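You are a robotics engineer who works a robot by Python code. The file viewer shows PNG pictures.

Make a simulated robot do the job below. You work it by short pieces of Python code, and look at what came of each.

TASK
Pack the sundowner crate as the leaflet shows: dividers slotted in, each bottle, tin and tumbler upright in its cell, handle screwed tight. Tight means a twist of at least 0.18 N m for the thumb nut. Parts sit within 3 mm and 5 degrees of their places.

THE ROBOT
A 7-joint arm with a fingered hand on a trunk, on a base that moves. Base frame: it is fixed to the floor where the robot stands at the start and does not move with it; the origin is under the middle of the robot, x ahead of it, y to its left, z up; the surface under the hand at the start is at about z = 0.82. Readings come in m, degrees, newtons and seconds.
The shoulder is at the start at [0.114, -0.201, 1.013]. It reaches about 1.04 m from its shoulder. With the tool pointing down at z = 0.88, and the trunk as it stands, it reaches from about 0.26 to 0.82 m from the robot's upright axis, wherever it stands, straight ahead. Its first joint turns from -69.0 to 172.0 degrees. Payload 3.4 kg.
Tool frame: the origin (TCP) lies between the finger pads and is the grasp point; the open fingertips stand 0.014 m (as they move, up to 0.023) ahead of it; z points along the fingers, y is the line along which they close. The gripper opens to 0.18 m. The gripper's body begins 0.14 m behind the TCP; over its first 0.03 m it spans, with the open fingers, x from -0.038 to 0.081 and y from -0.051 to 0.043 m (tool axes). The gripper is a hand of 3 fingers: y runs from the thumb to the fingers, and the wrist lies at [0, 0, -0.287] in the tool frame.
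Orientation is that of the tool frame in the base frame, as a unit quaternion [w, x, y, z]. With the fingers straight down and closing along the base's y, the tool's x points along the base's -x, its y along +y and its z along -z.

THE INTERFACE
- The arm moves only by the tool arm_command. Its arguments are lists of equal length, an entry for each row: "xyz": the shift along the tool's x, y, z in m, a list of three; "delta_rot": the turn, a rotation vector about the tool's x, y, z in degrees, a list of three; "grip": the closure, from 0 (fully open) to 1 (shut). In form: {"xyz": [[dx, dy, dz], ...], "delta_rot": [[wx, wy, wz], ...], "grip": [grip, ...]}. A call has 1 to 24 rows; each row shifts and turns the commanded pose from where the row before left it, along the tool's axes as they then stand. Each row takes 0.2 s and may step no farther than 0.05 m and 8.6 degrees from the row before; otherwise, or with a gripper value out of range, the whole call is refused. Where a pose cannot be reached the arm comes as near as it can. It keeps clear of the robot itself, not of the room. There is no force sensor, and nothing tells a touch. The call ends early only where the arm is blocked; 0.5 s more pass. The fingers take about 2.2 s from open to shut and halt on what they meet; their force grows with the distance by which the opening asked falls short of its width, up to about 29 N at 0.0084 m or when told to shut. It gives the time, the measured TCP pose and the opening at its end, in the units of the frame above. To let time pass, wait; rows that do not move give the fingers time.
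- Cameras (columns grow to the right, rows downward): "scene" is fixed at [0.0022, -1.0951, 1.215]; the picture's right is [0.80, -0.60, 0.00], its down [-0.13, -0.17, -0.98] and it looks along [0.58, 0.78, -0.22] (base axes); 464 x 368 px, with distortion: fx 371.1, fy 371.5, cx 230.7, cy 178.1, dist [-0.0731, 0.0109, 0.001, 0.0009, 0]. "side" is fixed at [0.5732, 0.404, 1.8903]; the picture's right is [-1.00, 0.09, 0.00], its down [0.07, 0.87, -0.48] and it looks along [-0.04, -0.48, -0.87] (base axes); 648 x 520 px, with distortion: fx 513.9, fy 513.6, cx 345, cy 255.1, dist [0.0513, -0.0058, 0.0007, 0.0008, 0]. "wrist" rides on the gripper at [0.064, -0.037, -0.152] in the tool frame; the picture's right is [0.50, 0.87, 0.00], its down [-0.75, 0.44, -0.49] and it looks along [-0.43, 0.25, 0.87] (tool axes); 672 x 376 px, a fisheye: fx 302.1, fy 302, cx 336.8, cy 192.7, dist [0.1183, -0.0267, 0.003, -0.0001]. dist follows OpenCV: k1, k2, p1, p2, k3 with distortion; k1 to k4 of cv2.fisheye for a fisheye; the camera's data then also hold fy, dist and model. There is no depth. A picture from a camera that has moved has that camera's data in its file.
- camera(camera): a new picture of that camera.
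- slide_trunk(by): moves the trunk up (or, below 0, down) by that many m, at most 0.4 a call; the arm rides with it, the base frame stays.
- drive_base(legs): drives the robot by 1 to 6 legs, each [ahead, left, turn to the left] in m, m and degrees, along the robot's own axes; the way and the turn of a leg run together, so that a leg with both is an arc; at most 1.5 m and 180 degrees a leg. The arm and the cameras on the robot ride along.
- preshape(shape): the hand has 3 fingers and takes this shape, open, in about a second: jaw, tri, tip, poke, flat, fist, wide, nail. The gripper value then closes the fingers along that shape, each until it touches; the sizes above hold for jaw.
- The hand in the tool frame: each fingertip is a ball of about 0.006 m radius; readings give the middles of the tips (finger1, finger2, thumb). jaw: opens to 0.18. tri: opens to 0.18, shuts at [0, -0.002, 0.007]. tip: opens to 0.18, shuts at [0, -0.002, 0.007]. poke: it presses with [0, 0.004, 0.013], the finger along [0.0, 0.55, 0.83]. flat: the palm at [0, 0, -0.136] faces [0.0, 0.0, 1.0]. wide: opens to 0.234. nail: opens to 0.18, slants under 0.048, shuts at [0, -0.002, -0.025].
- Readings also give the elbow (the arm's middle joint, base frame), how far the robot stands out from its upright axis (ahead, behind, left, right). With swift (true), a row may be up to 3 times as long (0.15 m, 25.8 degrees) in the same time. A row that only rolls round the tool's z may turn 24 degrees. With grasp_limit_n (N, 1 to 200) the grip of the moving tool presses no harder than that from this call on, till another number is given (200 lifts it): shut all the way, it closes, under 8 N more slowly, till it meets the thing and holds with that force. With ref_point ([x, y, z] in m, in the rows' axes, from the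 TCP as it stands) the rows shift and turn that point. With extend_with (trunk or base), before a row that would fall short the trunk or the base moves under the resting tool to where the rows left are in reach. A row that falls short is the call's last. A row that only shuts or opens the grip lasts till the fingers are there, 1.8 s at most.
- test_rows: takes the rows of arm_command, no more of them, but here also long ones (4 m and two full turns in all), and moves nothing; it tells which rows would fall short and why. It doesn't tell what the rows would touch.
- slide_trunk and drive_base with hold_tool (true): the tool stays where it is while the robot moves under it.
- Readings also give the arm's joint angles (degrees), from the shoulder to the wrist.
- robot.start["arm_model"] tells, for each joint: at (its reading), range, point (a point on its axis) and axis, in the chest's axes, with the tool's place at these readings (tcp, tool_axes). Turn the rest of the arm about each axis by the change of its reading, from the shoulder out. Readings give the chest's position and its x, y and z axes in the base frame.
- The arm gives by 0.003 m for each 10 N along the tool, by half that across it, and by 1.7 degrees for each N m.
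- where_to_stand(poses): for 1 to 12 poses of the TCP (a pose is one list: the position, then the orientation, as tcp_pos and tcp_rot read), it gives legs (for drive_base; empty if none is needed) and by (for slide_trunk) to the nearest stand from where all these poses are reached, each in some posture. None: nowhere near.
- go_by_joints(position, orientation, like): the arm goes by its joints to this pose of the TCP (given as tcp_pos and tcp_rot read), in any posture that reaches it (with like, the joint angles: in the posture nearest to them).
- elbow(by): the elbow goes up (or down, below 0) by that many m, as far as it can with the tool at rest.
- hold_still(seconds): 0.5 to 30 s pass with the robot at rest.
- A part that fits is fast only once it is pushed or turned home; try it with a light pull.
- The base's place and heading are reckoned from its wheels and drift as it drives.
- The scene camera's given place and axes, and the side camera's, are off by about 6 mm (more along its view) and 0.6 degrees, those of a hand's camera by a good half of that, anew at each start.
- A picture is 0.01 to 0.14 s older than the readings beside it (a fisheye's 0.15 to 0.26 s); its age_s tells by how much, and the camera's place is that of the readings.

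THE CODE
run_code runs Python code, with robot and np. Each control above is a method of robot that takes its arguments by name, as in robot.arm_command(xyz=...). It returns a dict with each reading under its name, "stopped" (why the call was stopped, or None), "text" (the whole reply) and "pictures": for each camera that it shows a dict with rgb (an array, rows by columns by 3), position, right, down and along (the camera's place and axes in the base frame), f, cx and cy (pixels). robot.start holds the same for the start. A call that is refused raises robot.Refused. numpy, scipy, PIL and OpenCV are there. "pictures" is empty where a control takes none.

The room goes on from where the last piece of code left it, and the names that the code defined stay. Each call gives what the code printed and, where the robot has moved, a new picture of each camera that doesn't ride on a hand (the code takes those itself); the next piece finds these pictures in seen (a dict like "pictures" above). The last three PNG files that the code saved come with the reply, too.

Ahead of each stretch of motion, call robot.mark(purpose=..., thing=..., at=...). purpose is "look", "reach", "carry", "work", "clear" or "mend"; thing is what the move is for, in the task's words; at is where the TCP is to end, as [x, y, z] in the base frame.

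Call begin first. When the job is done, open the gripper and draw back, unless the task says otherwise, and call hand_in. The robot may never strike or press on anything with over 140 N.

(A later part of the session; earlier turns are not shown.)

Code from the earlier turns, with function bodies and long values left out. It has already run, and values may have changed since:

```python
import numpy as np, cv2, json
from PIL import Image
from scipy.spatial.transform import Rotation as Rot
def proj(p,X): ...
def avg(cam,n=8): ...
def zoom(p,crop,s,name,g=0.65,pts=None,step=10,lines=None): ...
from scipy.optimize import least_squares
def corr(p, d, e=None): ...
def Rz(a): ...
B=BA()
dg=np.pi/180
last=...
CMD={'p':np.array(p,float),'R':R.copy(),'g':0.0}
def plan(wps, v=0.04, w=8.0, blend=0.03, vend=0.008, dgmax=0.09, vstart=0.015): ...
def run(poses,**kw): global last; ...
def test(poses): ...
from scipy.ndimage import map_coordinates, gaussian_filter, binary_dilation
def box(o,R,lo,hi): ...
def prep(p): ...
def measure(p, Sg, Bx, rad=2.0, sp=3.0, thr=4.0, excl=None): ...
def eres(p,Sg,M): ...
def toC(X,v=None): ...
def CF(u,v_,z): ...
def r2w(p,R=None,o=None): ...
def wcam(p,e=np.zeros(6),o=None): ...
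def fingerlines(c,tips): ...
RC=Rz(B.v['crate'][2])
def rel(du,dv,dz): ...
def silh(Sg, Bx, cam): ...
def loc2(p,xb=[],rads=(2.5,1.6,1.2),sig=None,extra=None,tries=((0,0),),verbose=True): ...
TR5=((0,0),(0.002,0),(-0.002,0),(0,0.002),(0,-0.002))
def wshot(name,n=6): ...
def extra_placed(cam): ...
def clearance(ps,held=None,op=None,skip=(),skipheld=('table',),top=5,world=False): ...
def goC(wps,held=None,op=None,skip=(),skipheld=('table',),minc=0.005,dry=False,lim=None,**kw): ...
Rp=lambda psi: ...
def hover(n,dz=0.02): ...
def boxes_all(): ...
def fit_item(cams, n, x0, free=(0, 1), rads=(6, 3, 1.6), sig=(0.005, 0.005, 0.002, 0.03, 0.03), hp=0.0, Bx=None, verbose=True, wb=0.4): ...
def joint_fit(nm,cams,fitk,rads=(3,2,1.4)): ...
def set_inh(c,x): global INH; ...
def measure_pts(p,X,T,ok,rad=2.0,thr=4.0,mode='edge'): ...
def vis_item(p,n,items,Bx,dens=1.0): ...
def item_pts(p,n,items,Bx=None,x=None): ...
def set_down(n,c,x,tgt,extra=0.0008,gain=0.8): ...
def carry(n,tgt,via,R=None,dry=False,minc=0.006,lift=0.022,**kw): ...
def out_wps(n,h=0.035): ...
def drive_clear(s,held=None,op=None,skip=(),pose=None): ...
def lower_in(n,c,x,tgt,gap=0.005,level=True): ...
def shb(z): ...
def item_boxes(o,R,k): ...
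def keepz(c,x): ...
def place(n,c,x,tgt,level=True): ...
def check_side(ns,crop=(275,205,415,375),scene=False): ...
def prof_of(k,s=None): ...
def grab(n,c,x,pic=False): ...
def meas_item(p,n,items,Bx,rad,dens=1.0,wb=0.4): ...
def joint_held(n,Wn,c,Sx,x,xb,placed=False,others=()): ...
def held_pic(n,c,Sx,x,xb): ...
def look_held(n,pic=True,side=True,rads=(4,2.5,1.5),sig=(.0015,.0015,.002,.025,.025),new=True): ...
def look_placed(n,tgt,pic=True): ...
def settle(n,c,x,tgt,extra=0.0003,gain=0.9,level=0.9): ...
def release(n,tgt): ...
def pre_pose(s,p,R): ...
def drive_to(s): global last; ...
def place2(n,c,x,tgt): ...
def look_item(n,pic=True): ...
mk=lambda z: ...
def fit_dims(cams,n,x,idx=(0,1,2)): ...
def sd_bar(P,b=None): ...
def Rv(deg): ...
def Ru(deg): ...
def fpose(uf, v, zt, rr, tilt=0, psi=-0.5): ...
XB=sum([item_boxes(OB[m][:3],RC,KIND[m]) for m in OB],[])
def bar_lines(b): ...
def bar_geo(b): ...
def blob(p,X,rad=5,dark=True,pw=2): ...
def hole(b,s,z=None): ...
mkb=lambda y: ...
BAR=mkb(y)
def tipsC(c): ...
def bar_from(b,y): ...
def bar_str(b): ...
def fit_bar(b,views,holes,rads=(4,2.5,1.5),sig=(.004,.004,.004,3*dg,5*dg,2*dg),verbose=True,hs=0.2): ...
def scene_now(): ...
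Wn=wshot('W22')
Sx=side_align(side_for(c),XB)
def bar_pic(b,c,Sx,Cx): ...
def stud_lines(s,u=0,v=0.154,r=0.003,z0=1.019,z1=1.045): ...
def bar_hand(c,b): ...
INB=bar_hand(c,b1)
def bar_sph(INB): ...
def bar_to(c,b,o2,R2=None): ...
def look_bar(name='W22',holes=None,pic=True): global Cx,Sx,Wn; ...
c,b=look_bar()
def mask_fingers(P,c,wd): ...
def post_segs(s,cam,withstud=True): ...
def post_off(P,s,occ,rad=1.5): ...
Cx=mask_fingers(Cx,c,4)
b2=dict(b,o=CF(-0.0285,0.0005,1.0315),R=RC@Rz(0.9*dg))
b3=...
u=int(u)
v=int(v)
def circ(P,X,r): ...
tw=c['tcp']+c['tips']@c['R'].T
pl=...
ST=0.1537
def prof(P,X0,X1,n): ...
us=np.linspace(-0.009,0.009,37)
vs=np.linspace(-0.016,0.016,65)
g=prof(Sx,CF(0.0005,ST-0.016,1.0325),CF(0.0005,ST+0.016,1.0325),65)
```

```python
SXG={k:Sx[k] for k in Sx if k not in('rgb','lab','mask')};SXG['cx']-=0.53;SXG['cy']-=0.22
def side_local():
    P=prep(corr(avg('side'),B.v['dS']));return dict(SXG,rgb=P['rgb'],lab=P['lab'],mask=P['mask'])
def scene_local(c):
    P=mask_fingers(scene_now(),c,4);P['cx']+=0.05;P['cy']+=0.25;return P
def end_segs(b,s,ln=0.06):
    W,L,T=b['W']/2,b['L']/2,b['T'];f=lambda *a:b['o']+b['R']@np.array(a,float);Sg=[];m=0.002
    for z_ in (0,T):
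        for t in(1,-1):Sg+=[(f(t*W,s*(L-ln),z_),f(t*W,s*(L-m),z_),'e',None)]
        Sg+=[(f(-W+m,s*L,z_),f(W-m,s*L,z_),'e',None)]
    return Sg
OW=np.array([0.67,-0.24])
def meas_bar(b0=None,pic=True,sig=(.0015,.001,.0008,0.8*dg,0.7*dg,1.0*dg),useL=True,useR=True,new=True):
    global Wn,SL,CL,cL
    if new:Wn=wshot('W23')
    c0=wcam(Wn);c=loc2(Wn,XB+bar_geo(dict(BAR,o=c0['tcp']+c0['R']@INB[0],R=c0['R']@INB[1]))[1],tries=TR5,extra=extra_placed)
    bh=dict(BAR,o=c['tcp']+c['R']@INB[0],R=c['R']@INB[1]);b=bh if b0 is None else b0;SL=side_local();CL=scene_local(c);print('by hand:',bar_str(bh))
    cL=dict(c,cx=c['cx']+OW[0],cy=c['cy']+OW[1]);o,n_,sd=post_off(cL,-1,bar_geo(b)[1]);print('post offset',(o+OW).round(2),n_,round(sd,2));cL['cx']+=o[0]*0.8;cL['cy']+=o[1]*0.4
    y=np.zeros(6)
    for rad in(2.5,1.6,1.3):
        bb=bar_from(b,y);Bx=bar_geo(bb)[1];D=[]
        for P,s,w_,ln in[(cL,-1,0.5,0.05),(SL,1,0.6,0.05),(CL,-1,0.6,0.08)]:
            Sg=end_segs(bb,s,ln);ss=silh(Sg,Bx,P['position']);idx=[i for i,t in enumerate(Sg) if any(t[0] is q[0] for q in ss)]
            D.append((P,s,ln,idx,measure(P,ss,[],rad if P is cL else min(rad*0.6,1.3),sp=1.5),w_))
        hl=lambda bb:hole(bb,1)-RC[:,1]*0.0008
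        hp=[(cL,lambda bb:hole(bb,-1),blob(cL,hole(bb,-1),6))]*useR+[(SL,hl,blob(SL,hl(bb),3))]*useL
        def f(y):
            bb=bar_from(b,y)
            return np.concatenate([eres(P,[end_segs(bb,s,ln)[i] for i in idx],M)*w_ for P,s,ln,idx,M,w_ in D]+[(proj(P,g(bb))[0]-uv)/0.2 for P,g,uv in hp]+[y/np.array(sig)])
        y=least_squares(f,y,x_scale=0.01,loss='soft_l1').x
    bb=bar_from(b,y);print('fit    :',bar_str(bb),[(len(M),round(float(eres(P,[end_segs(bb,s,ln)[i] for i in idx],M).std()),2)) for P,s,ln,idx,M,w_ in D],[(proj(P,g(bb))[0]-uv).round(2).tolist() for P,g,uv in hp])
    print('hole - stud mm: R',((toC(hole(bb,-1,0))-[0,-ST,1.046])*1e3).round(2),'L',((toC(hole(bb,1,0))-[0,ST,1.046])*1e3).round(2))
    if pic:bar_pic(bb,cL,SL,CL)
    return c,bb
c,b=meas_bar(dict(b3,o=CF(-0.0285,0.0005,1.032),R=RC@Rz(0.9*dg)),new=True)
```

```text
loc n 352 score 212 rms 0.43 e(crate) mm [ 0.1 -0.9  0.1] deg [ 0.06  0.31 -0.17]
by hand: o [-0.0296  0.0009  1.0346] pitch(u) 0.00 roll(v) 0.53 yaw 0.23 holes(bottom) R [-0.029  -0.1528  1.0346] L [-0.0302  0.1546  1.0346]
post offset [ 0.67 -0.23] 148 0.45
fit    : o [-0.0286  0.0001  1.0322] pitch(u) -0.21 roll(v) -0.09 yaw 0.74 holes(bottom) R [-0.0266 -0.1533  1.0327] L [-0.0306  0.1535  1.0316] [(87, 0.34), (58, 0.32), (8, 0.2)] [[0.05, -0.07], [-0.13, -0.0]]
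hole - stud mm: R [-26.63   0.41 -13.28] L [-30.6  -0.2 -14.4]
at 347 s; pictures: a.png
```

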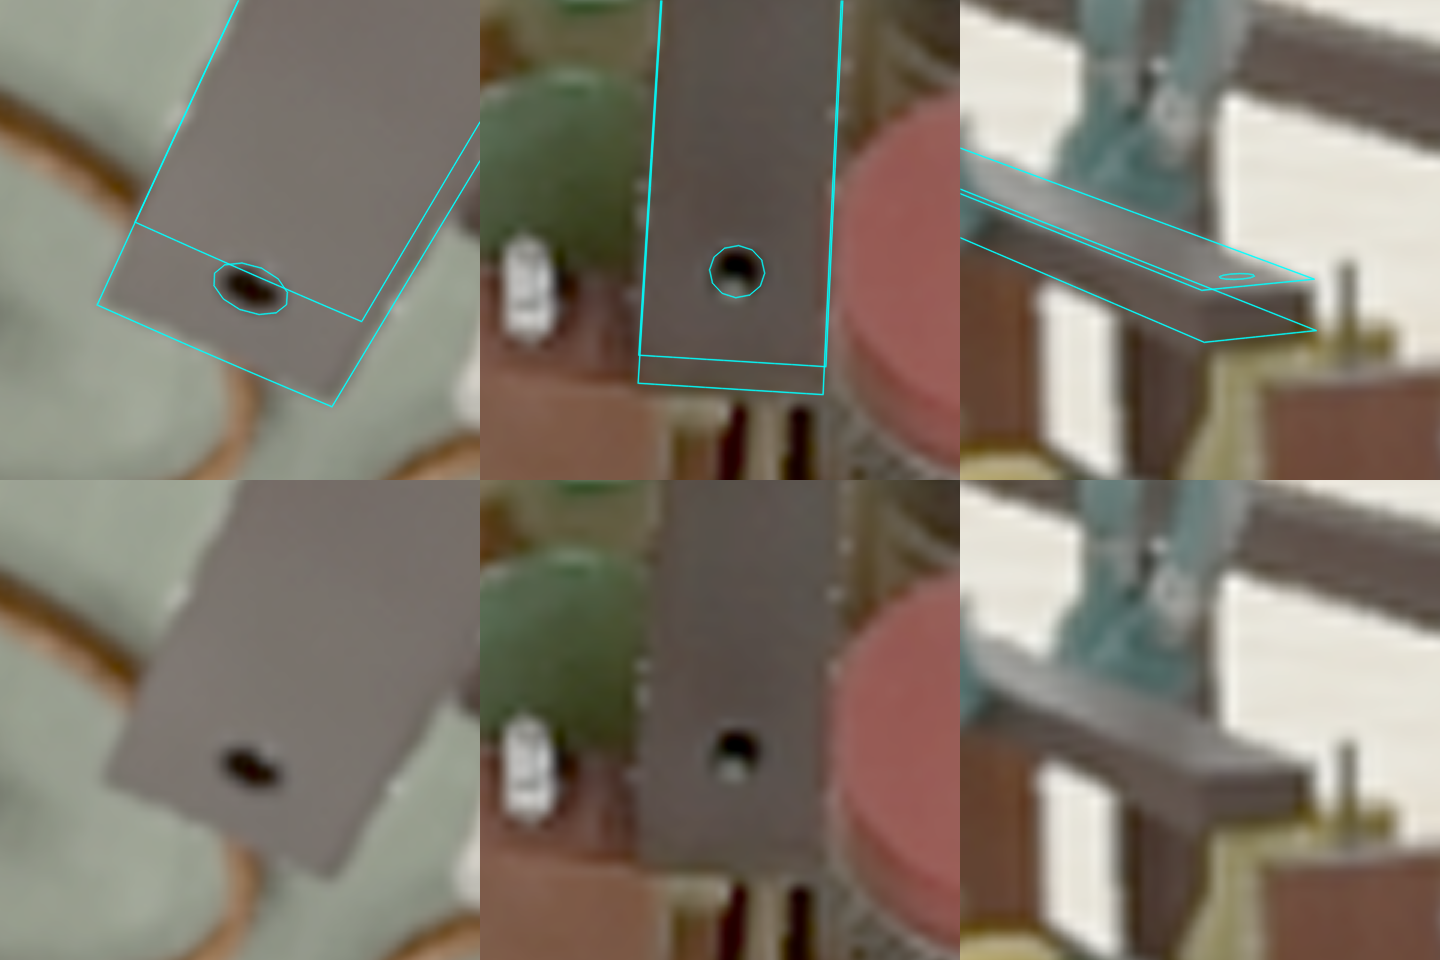

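```python
INB=bar_hand(c,b);print(INB[0])
def bar_at(zl,zr,ul=0,ur=0,v=0):
    return CF((ul+ur)/2,v,(zl+zr)/2),RC@Rz(np.arctan2(ur-ul,2*ST))@Rot.from_rotvec([np.arctan2(zl-zr,2*ST),0,0]).as_matrix()
wps=[bar_to(c,b,*bar_at(1.054,1.057,-0.022,-0.021))+(None,0.012),bar_to(c,b,*bar_at(1.056,1.060))+(None,0.010),bar_to(c,b,*bar_at(1.051,1.055))+(None,0.003)]
ps=plan(wps,vstart=0.004,vend=0.002,blend=0.008,w=0.5);print(test(ps)[:22]);m=clearance(ps,bar_sph(INB),0.04);assert m>0.003
run(ps)
c,b=meas_bar()
zoom(cL,(190,250,300,350),8,'b.png',step=0,lines=bar_lines(b)+stud_lines(-1,v=ST,z1=1.046)+pl)
```

```text
[ 0.0002 -0.0079  0.0153]
every row is in reach

6 rows; clearance mm: [('load-stud', 7, 'row5'), ('load-post', 15, 'row0'), ('load-yL', 44, 'row0'), ('load-brL', 44, 'row0'), ('hand-brL', 52, 'row0')]
t 348.4 tcp [0.5459, -0.076, 1.0692] err mm [-0.4 -2.1  1.6] deg [-0.24 -0.03  0.42] open 0.0329 q [101.9, 27.0, -84.1, 65.2, -85.0, 104.3, -124.7] stopped None
loc n 337 score 214 rms 0.41 e(crate) mm [ 0.7  0.6 -0.8] deg [-0.04  0.03 -0.22]
by hand: o [0.0011 0.0003 1.0528] pitch(u) -0.79 roll(v) -0.45 yaw 0.19 holes(bottom) R [ 0.0016 -0.1534  1.0549] L [0.0006 0.154  1.0507]
post offset [ 0.38 -0.93] 68 0.24
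fit    : o [0.0005 0.0001 1.0529] pitch(u) -1.61 roll(v) -0.54 yaw -1.01 holes(bottom) R [-0.0022 -0.1535  1.0572] L [0.0032 0.1537 1.0486] [(91, 0.44), (47, 0.46), (5, 0.1)] [[0.13, -0.05], [0.02, -0.02]]
hole - stud mm: R [-2.24  0.19 11.18] L [3.22 0.03 2.59]
at 348 s; pictures: scene, side, a.png, b.png
```

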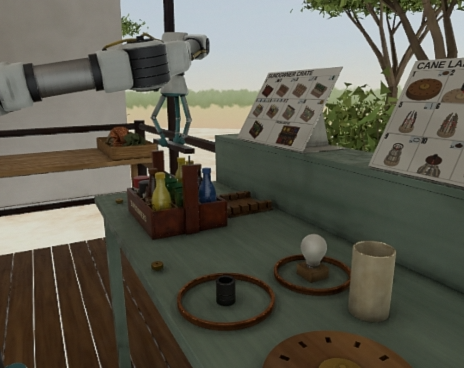

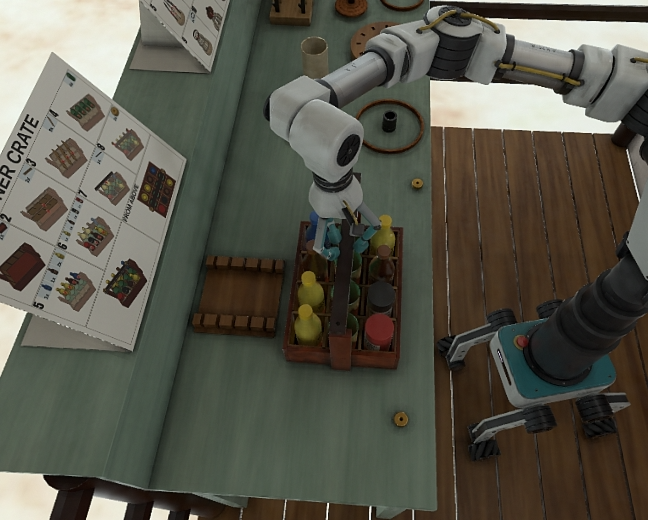

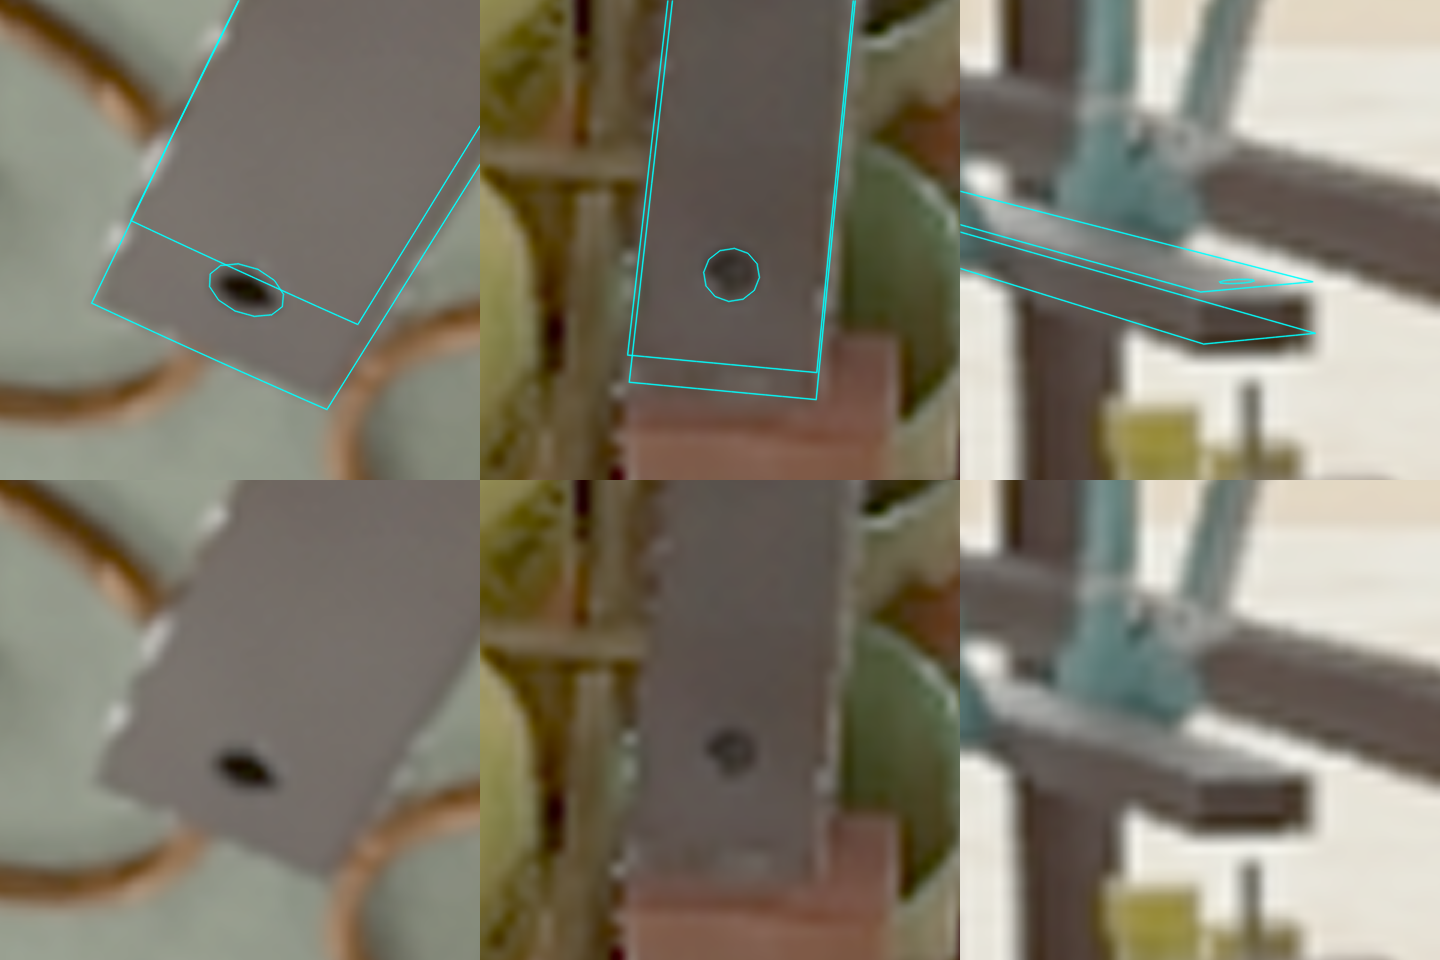

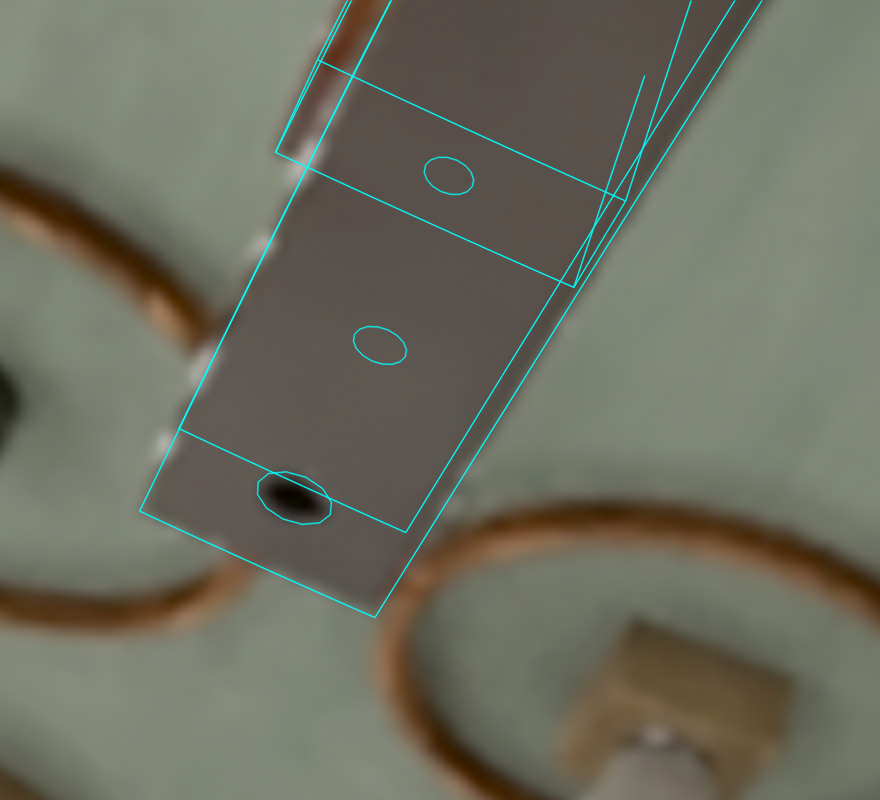

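```python
print(np.array(last['fingertips']).round(4).tolist(),blob(c,hole(b,-1),6).round(2))
for i in range(4):
    r=robot.hold_still(seconds=0.5);last=r;W_=prep(wcam(wshot('Wt',2),c['e']))
    print(round(r['time'],2) if 'time' in r else list(r.keys()),r['opening'],np.array(r['fingertips']).round(4).tolist(),blob(W_,hole(b,-1),7).round(2))
```

```text
[[0.0095, 0.0091, 0.0046], [-0.0092, 0.0089, 0.0053], [0.0004, -0.0264, 0.0064]] [226.16 311.85]
348.9 0.0327 [[0.0095, 0.0091, 0.0046], [-0.0092, 0.0089, 0.0053], [0.0004, -0.0264, 0.0064]] [226.22 311.62]
349.4 0.0329 [[0.0095, 0.0091, 0.0046], [-0.0092, 0.0089, 0.0053], [0.0004, -0.0264, 0.0064]] [226.62 312.34]
349.9 0.0329 [[0.0095, 0.0091, 0.0046], [-0.0092, 0.0089, 0.0053], [0.0004, -0.0264, 0.0064]] [226.67 312.29]
350.4 0.0329 [[0.0095, 0.0091, 0.0046], [-0.0092, 0.0089, 0.0053], [0.0004, -0.0264, 0.0064]] [226.67 312.31]
at 350 s; pictures: scene, side
```

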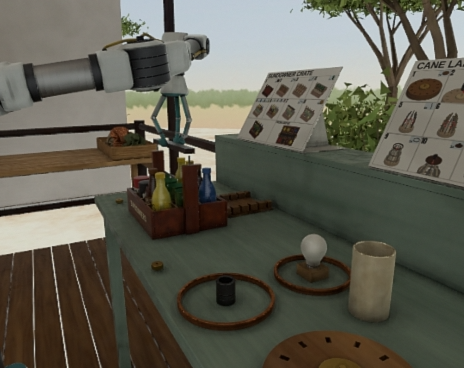

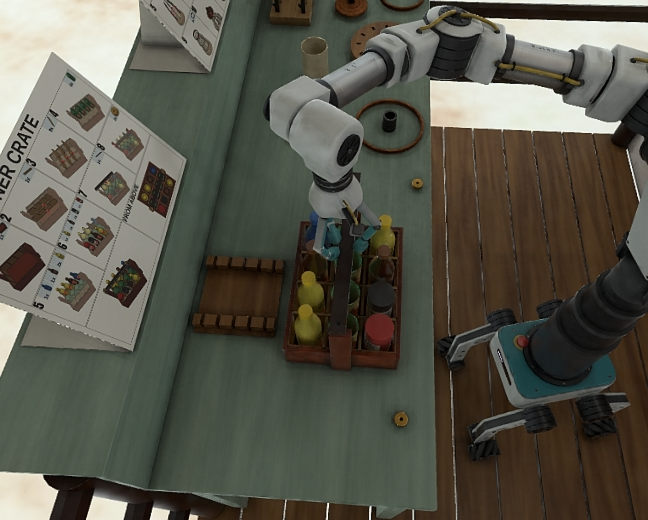

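```python
INB=bar_hand(c,b);c,b=meas_bar()
u,v=proj(CL,CF(0,0,1.05))[0];u=int(u);v=int(v)
Image.fromarray(np.vstack([zoom(CL,(u-32,v-15,u+32,v+20),20,'b.png',step=0,lines=L) for L in(bar_lines(b)+stud_lines(1,v=ST,z1=1.046)+stud_lines(-1,v=ST,z1=1.046),None)])).save('b.png')
```

```text
loc n 348 score 206 rms 0.46 e(crate) mm [ 0.9  1.  -0.8] deg [-0.15  0.05 -0.28]
by hand: o [0.0007 0.0005 1.0527] pitch(u) -1.72 roll(v) -0.52 yaw -1.08 holes(bottom) R [-0.0022 -0.1531  1.0573] L [0.0036 0.1541 1.0481]
post offset [ 0.12 -0.46] 68 0.25
fit    : o [ 0.0004 -0.      1.0528] pitch(u) -1.56 roll(v) -0.48 yaw -0.77 holes(bottom) R [-0.0017 -0.1536  1.057 ] L [0.0024 0.1536 1.0486] [(87, 0.4), (48, 0.42), (5, 0.1)] [[-0.03, -0.06], [-0.24, 0.01]]
hole - stud mm: R [-1.71  0.05 10.97] L [ 2.45 -0.09  2.62]
at 350 s; pictures: a.png, b.png
```

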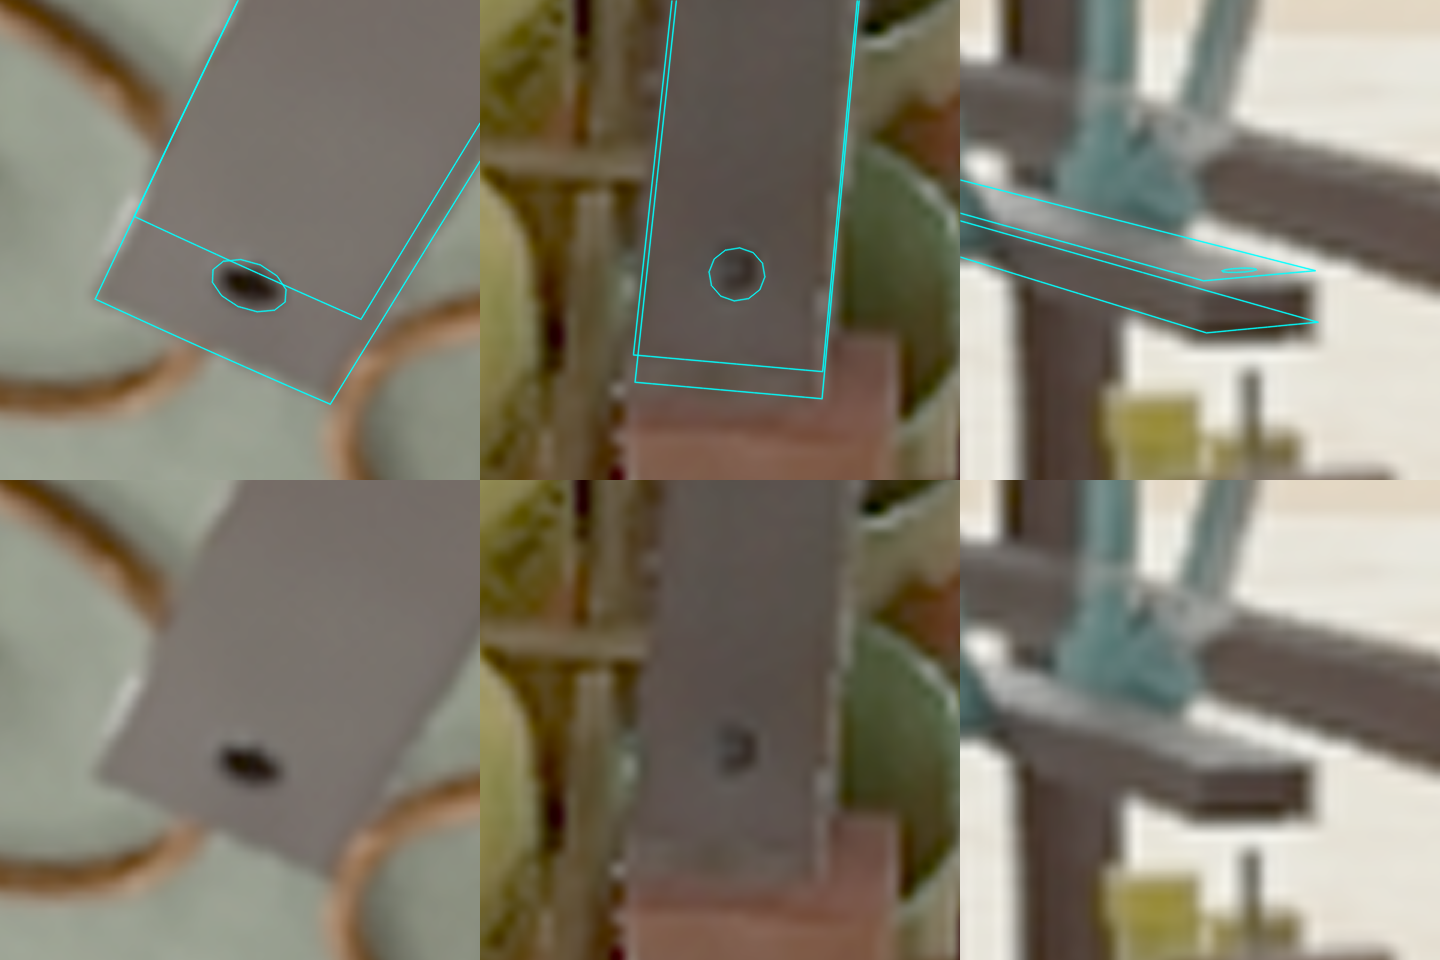

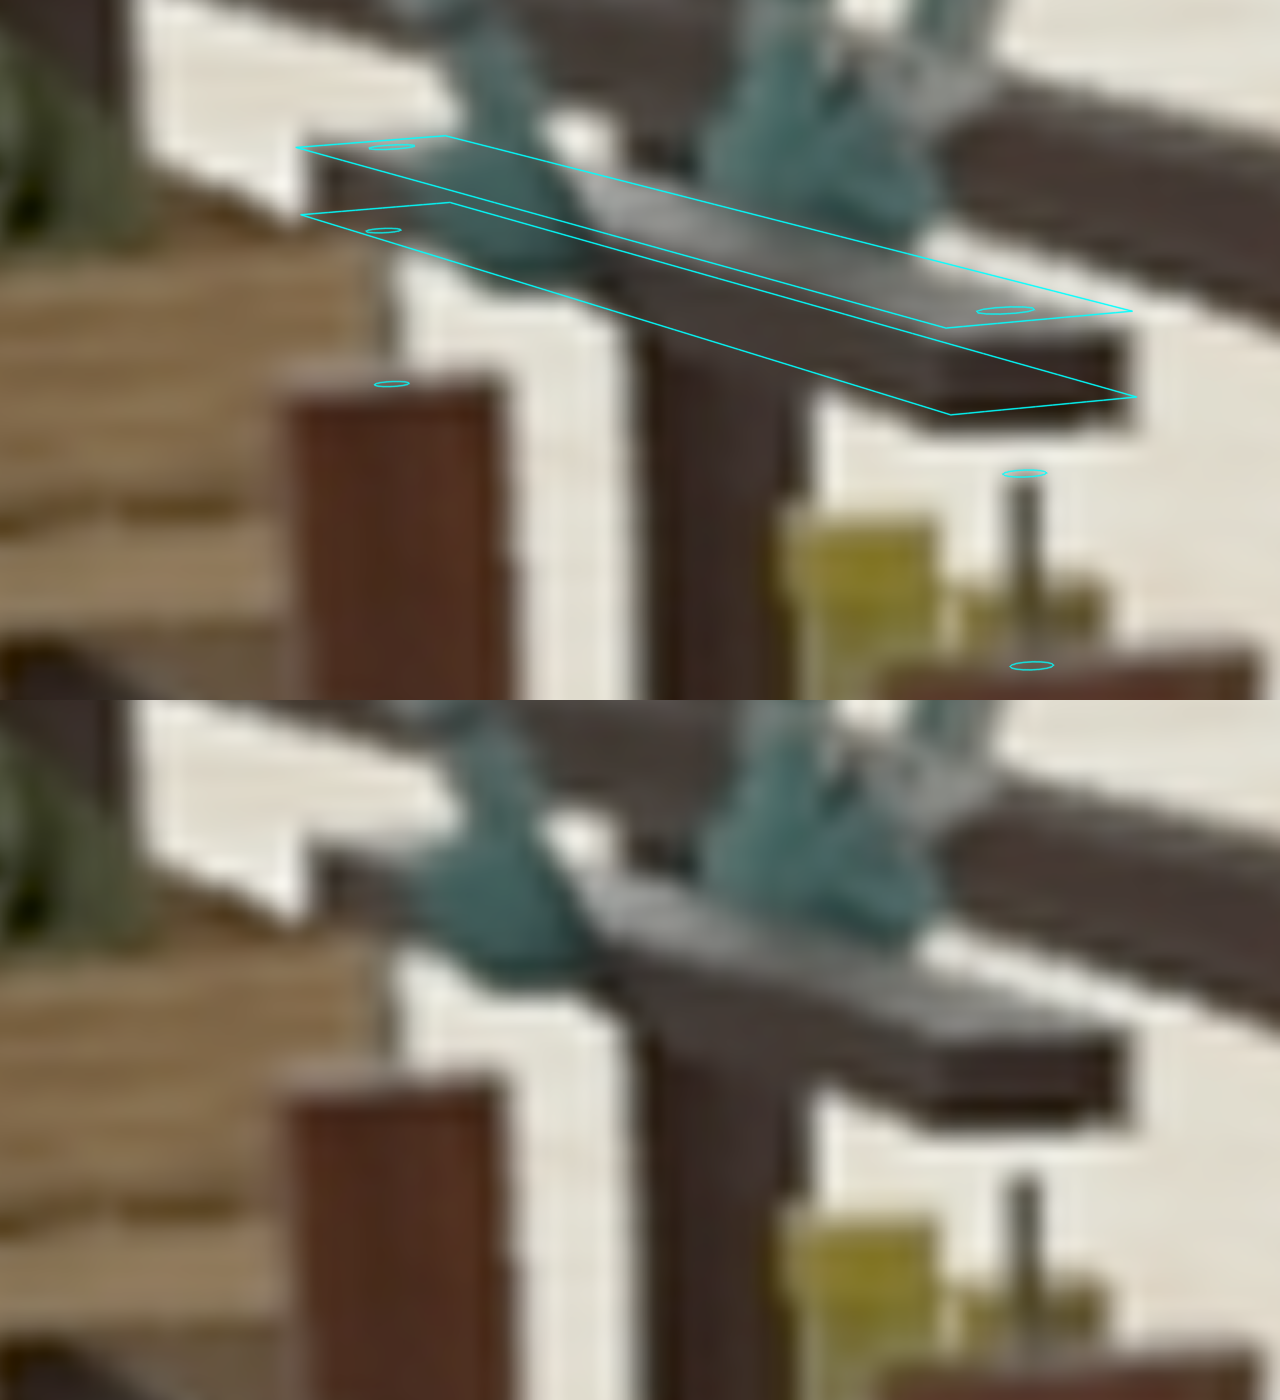

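```python
INB=bar_hand(c,b);zl,zr=toC(hole(b,1,0))[2],toC(hole(b,-1,0))[2];Rb_roll=Rv(-0.48)
def bar_cmd(c,b,zl,zr,ul,ur,v):
    o2,R2=bar_at(zl,zr,ul,ur,v);roll=Rot.from_matrix(RC.T@b['R']).as_rotvec()[1]/dg
    return bar_to(c,b,o2,R2@Rot.from_rotvec([0,roll*dg,0]).as_matrix())+(CMD['g'],)
steps=[(-0.0012,2.0),(-0.0024,1.5),(-0.0033,1.1),(-0.0041,0.7),(-0.0048,0.3),(-0.0055,-0.1),(-0.0062,-0.5),(-0.0068,-0.9),(-0.0072,-1.2)]
ps=[bar_cmd(c,b,zl+dz,zr+dz,ul*1e-3,0.0004*2-ul*1e-3,0.0002) for dz,ul in steps]
robot.mark(purpose='carry',thing='handle bar',at=[float(a) for a in CF(0.008,0,1.034)])
run(ps+[ps[-1]]*2)
c,b=meas_bar(sig=(.0015,.001,.0008,1.5*dg,0.7*dg,1.5*dg))
def scene_pic(b):
    u,v=proj(CL,CF(0,0,1.045))[0];u=int(u);v=int(v)
    Image.fromarray(np.vstack([zoom(CL,(u-32,v-13,u+32,v+20),20,'b.png',step=0,lines=L) for L in(bar_lines(b)+stud_lines(1,v=ST,z1=1.046)+stud_lines(-1,v=ST,z1=1.046),None)])).save('b.png')
scene_pic(b);print(last['fingertips'])
```

```text
t 353.0 tcp [0.5463, -0.0747, 1.065] err mm [-0.1 -1.2  4.6] deg [-0.13  0.02  0.03] open 0.0337 q [101.4, 27.1, -84.1, 65.2, -85.1, 104.0, -125.7] stopped None
loc n 352 score 207 rms 0.48 e(crate) mm [0.3 0.8 0.2] deg [-0.05  0.15 -0.2 ]
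by hand: o [0.0004 0.     1.0486] pitch(u) -1.32 roll(v) -0.42 yaw 0.15 holes(bottom) R [ 0.0008 -0.1536  1.0522] L [0.     0.1537 1.0451]
post offset [-0.14  0.14] 72 0.24
fit    : o [ 0.0006 -0.0005  1.0488] pitch(u) -0.49 roll(v) -0.28 yaw -0.77 holes(bottom) R [-0.0014 -0.1542  1.0501] L [0.0027 0.1532 1.0475] [(86, 0.58), (41, 0.49), (9, 0.25)] [[-0.03, -0.08], [0.01, 0.02]]
hole - stud mm: R [-1.44 -0.47  4.07] L [ 2.68 -0.51  1.47]
[[0.009, 0.0085, 0.004], [-0.0087, 0.009, 0.005], [0.0, -0.0261, 0.0061]]
at 353 s; pictures: scene, side, a.png, b.png
```

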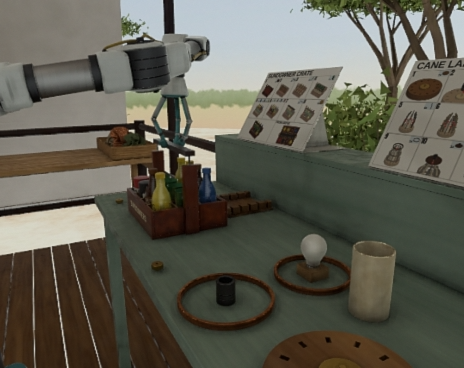

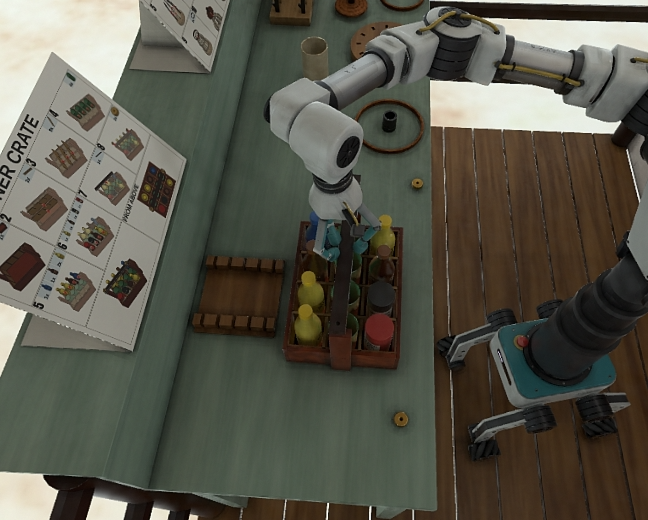

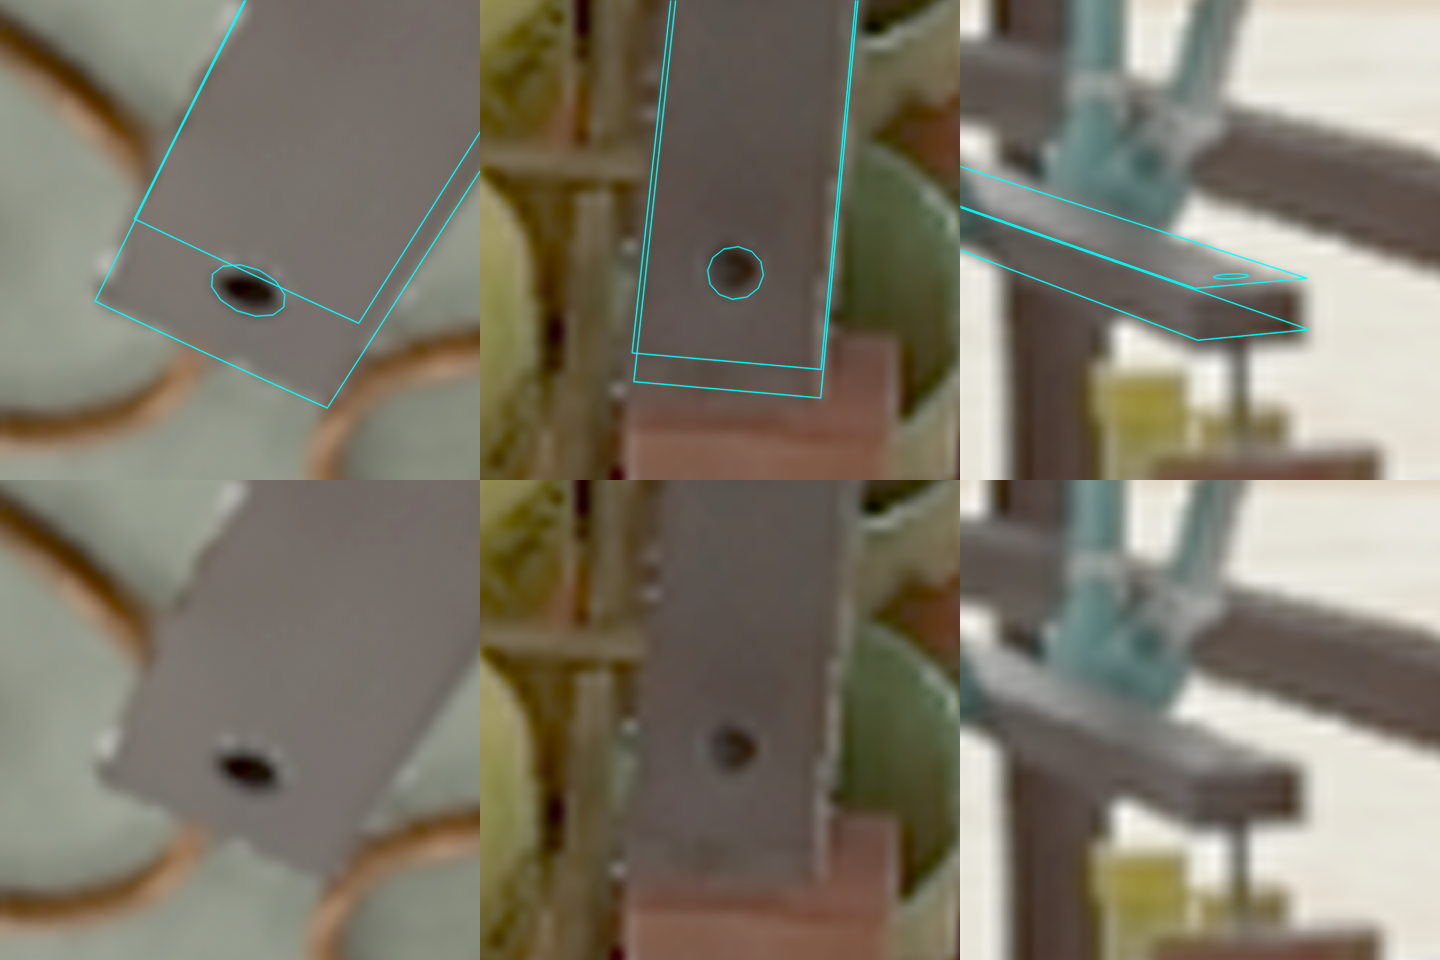

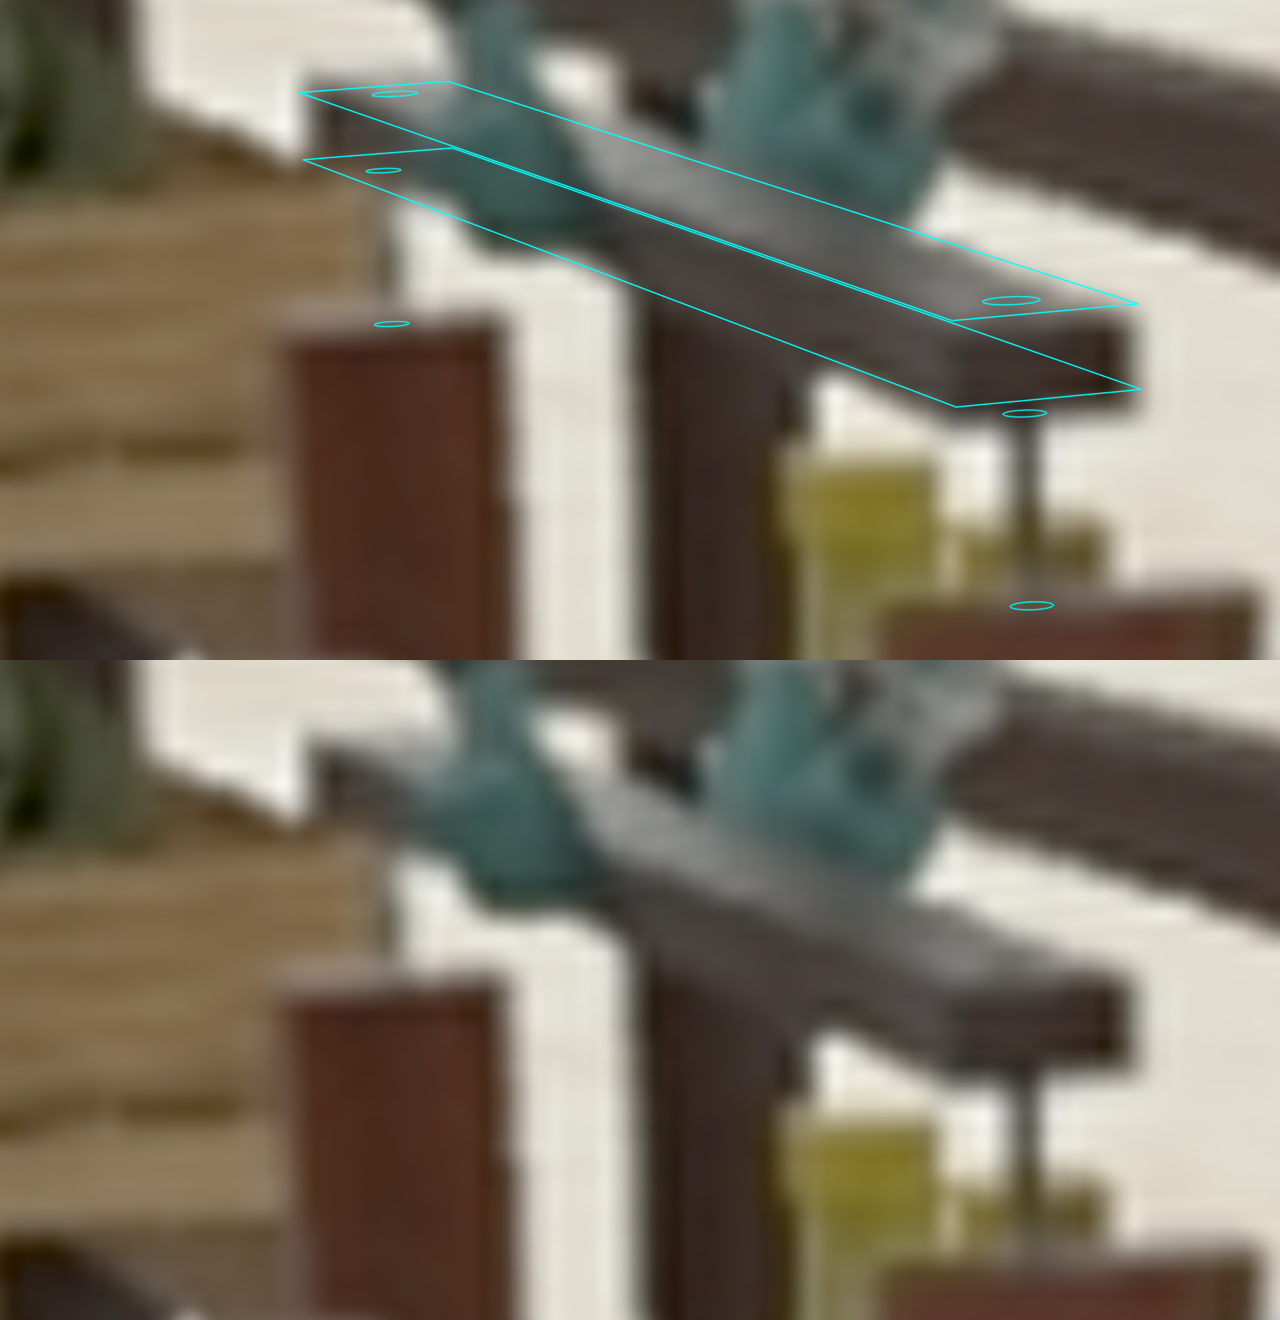

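```python
robot.mark(purpose='mend',thing='handle bar',at=[float(a) for a in r2w(rel(0,0,0.0055))])
ps=[(rel(-0.0005*s,0.0004*s,0.0055*s),CMD['R'],CMD['g']) for s in(0.25,0.45,0.6,0.72,0.86,1,1,1)]
run(ps)
c,b=meas_bar(sig=(.0015,.001,.0008,1.5*dg,0.7*dg,1.5*dg));scene_pic(b);print(last['fingertips'])
```

```text
t 355.3 tcp [0.5461, -0.0745, 1.0664] err mm [ 0.1 -1.5  0.5] deg [-0.2   0.11  0.1 ] open 0.0335 q [101.7, 27.0, -84.0, 65.4, -85.0, 104.2, -125.5] stopped None
loc n 338 score 213 rms 0.41 e(crate) mm [ 1.2 -1.  -0.6] deg [ 0.16  0.14 -0.36]
by hand: o [-0.0004 -0.0001  1.0511] pitch(u) -1.17 roll(v) -0.36 yaw 0.18 holes(bottom) R [ 0.0001 -0.1538  1.0543] L [-0.0009  0.1535  1.048 ]
post offset [ 0.02 -0.21] 70 0.18
fit    : o [0.0003 0.     1.0509] pitch(u) -0.71 roll(v) -0.43 yaw -0.15 holes(bottom) R [-0.0001 -0.1536  1.0528] L [0.0007 0.1537 1.049 ] [(90, 0.45), (63, 0.23), (8, 0.24)] [[-0.07, -0.07], [-0.09, -0.03]]
hole - stud mm: R [-0.11  0.05  6.84] L [0.69 0.03 3.03]
[[0.0101, 0.0088, 0.0051], [-0.0094, 0.009, 0.005], [-0.0003, -0.0253, 0.0067]]
at 355 s; pictures: scene, side, a.png, b.png
```

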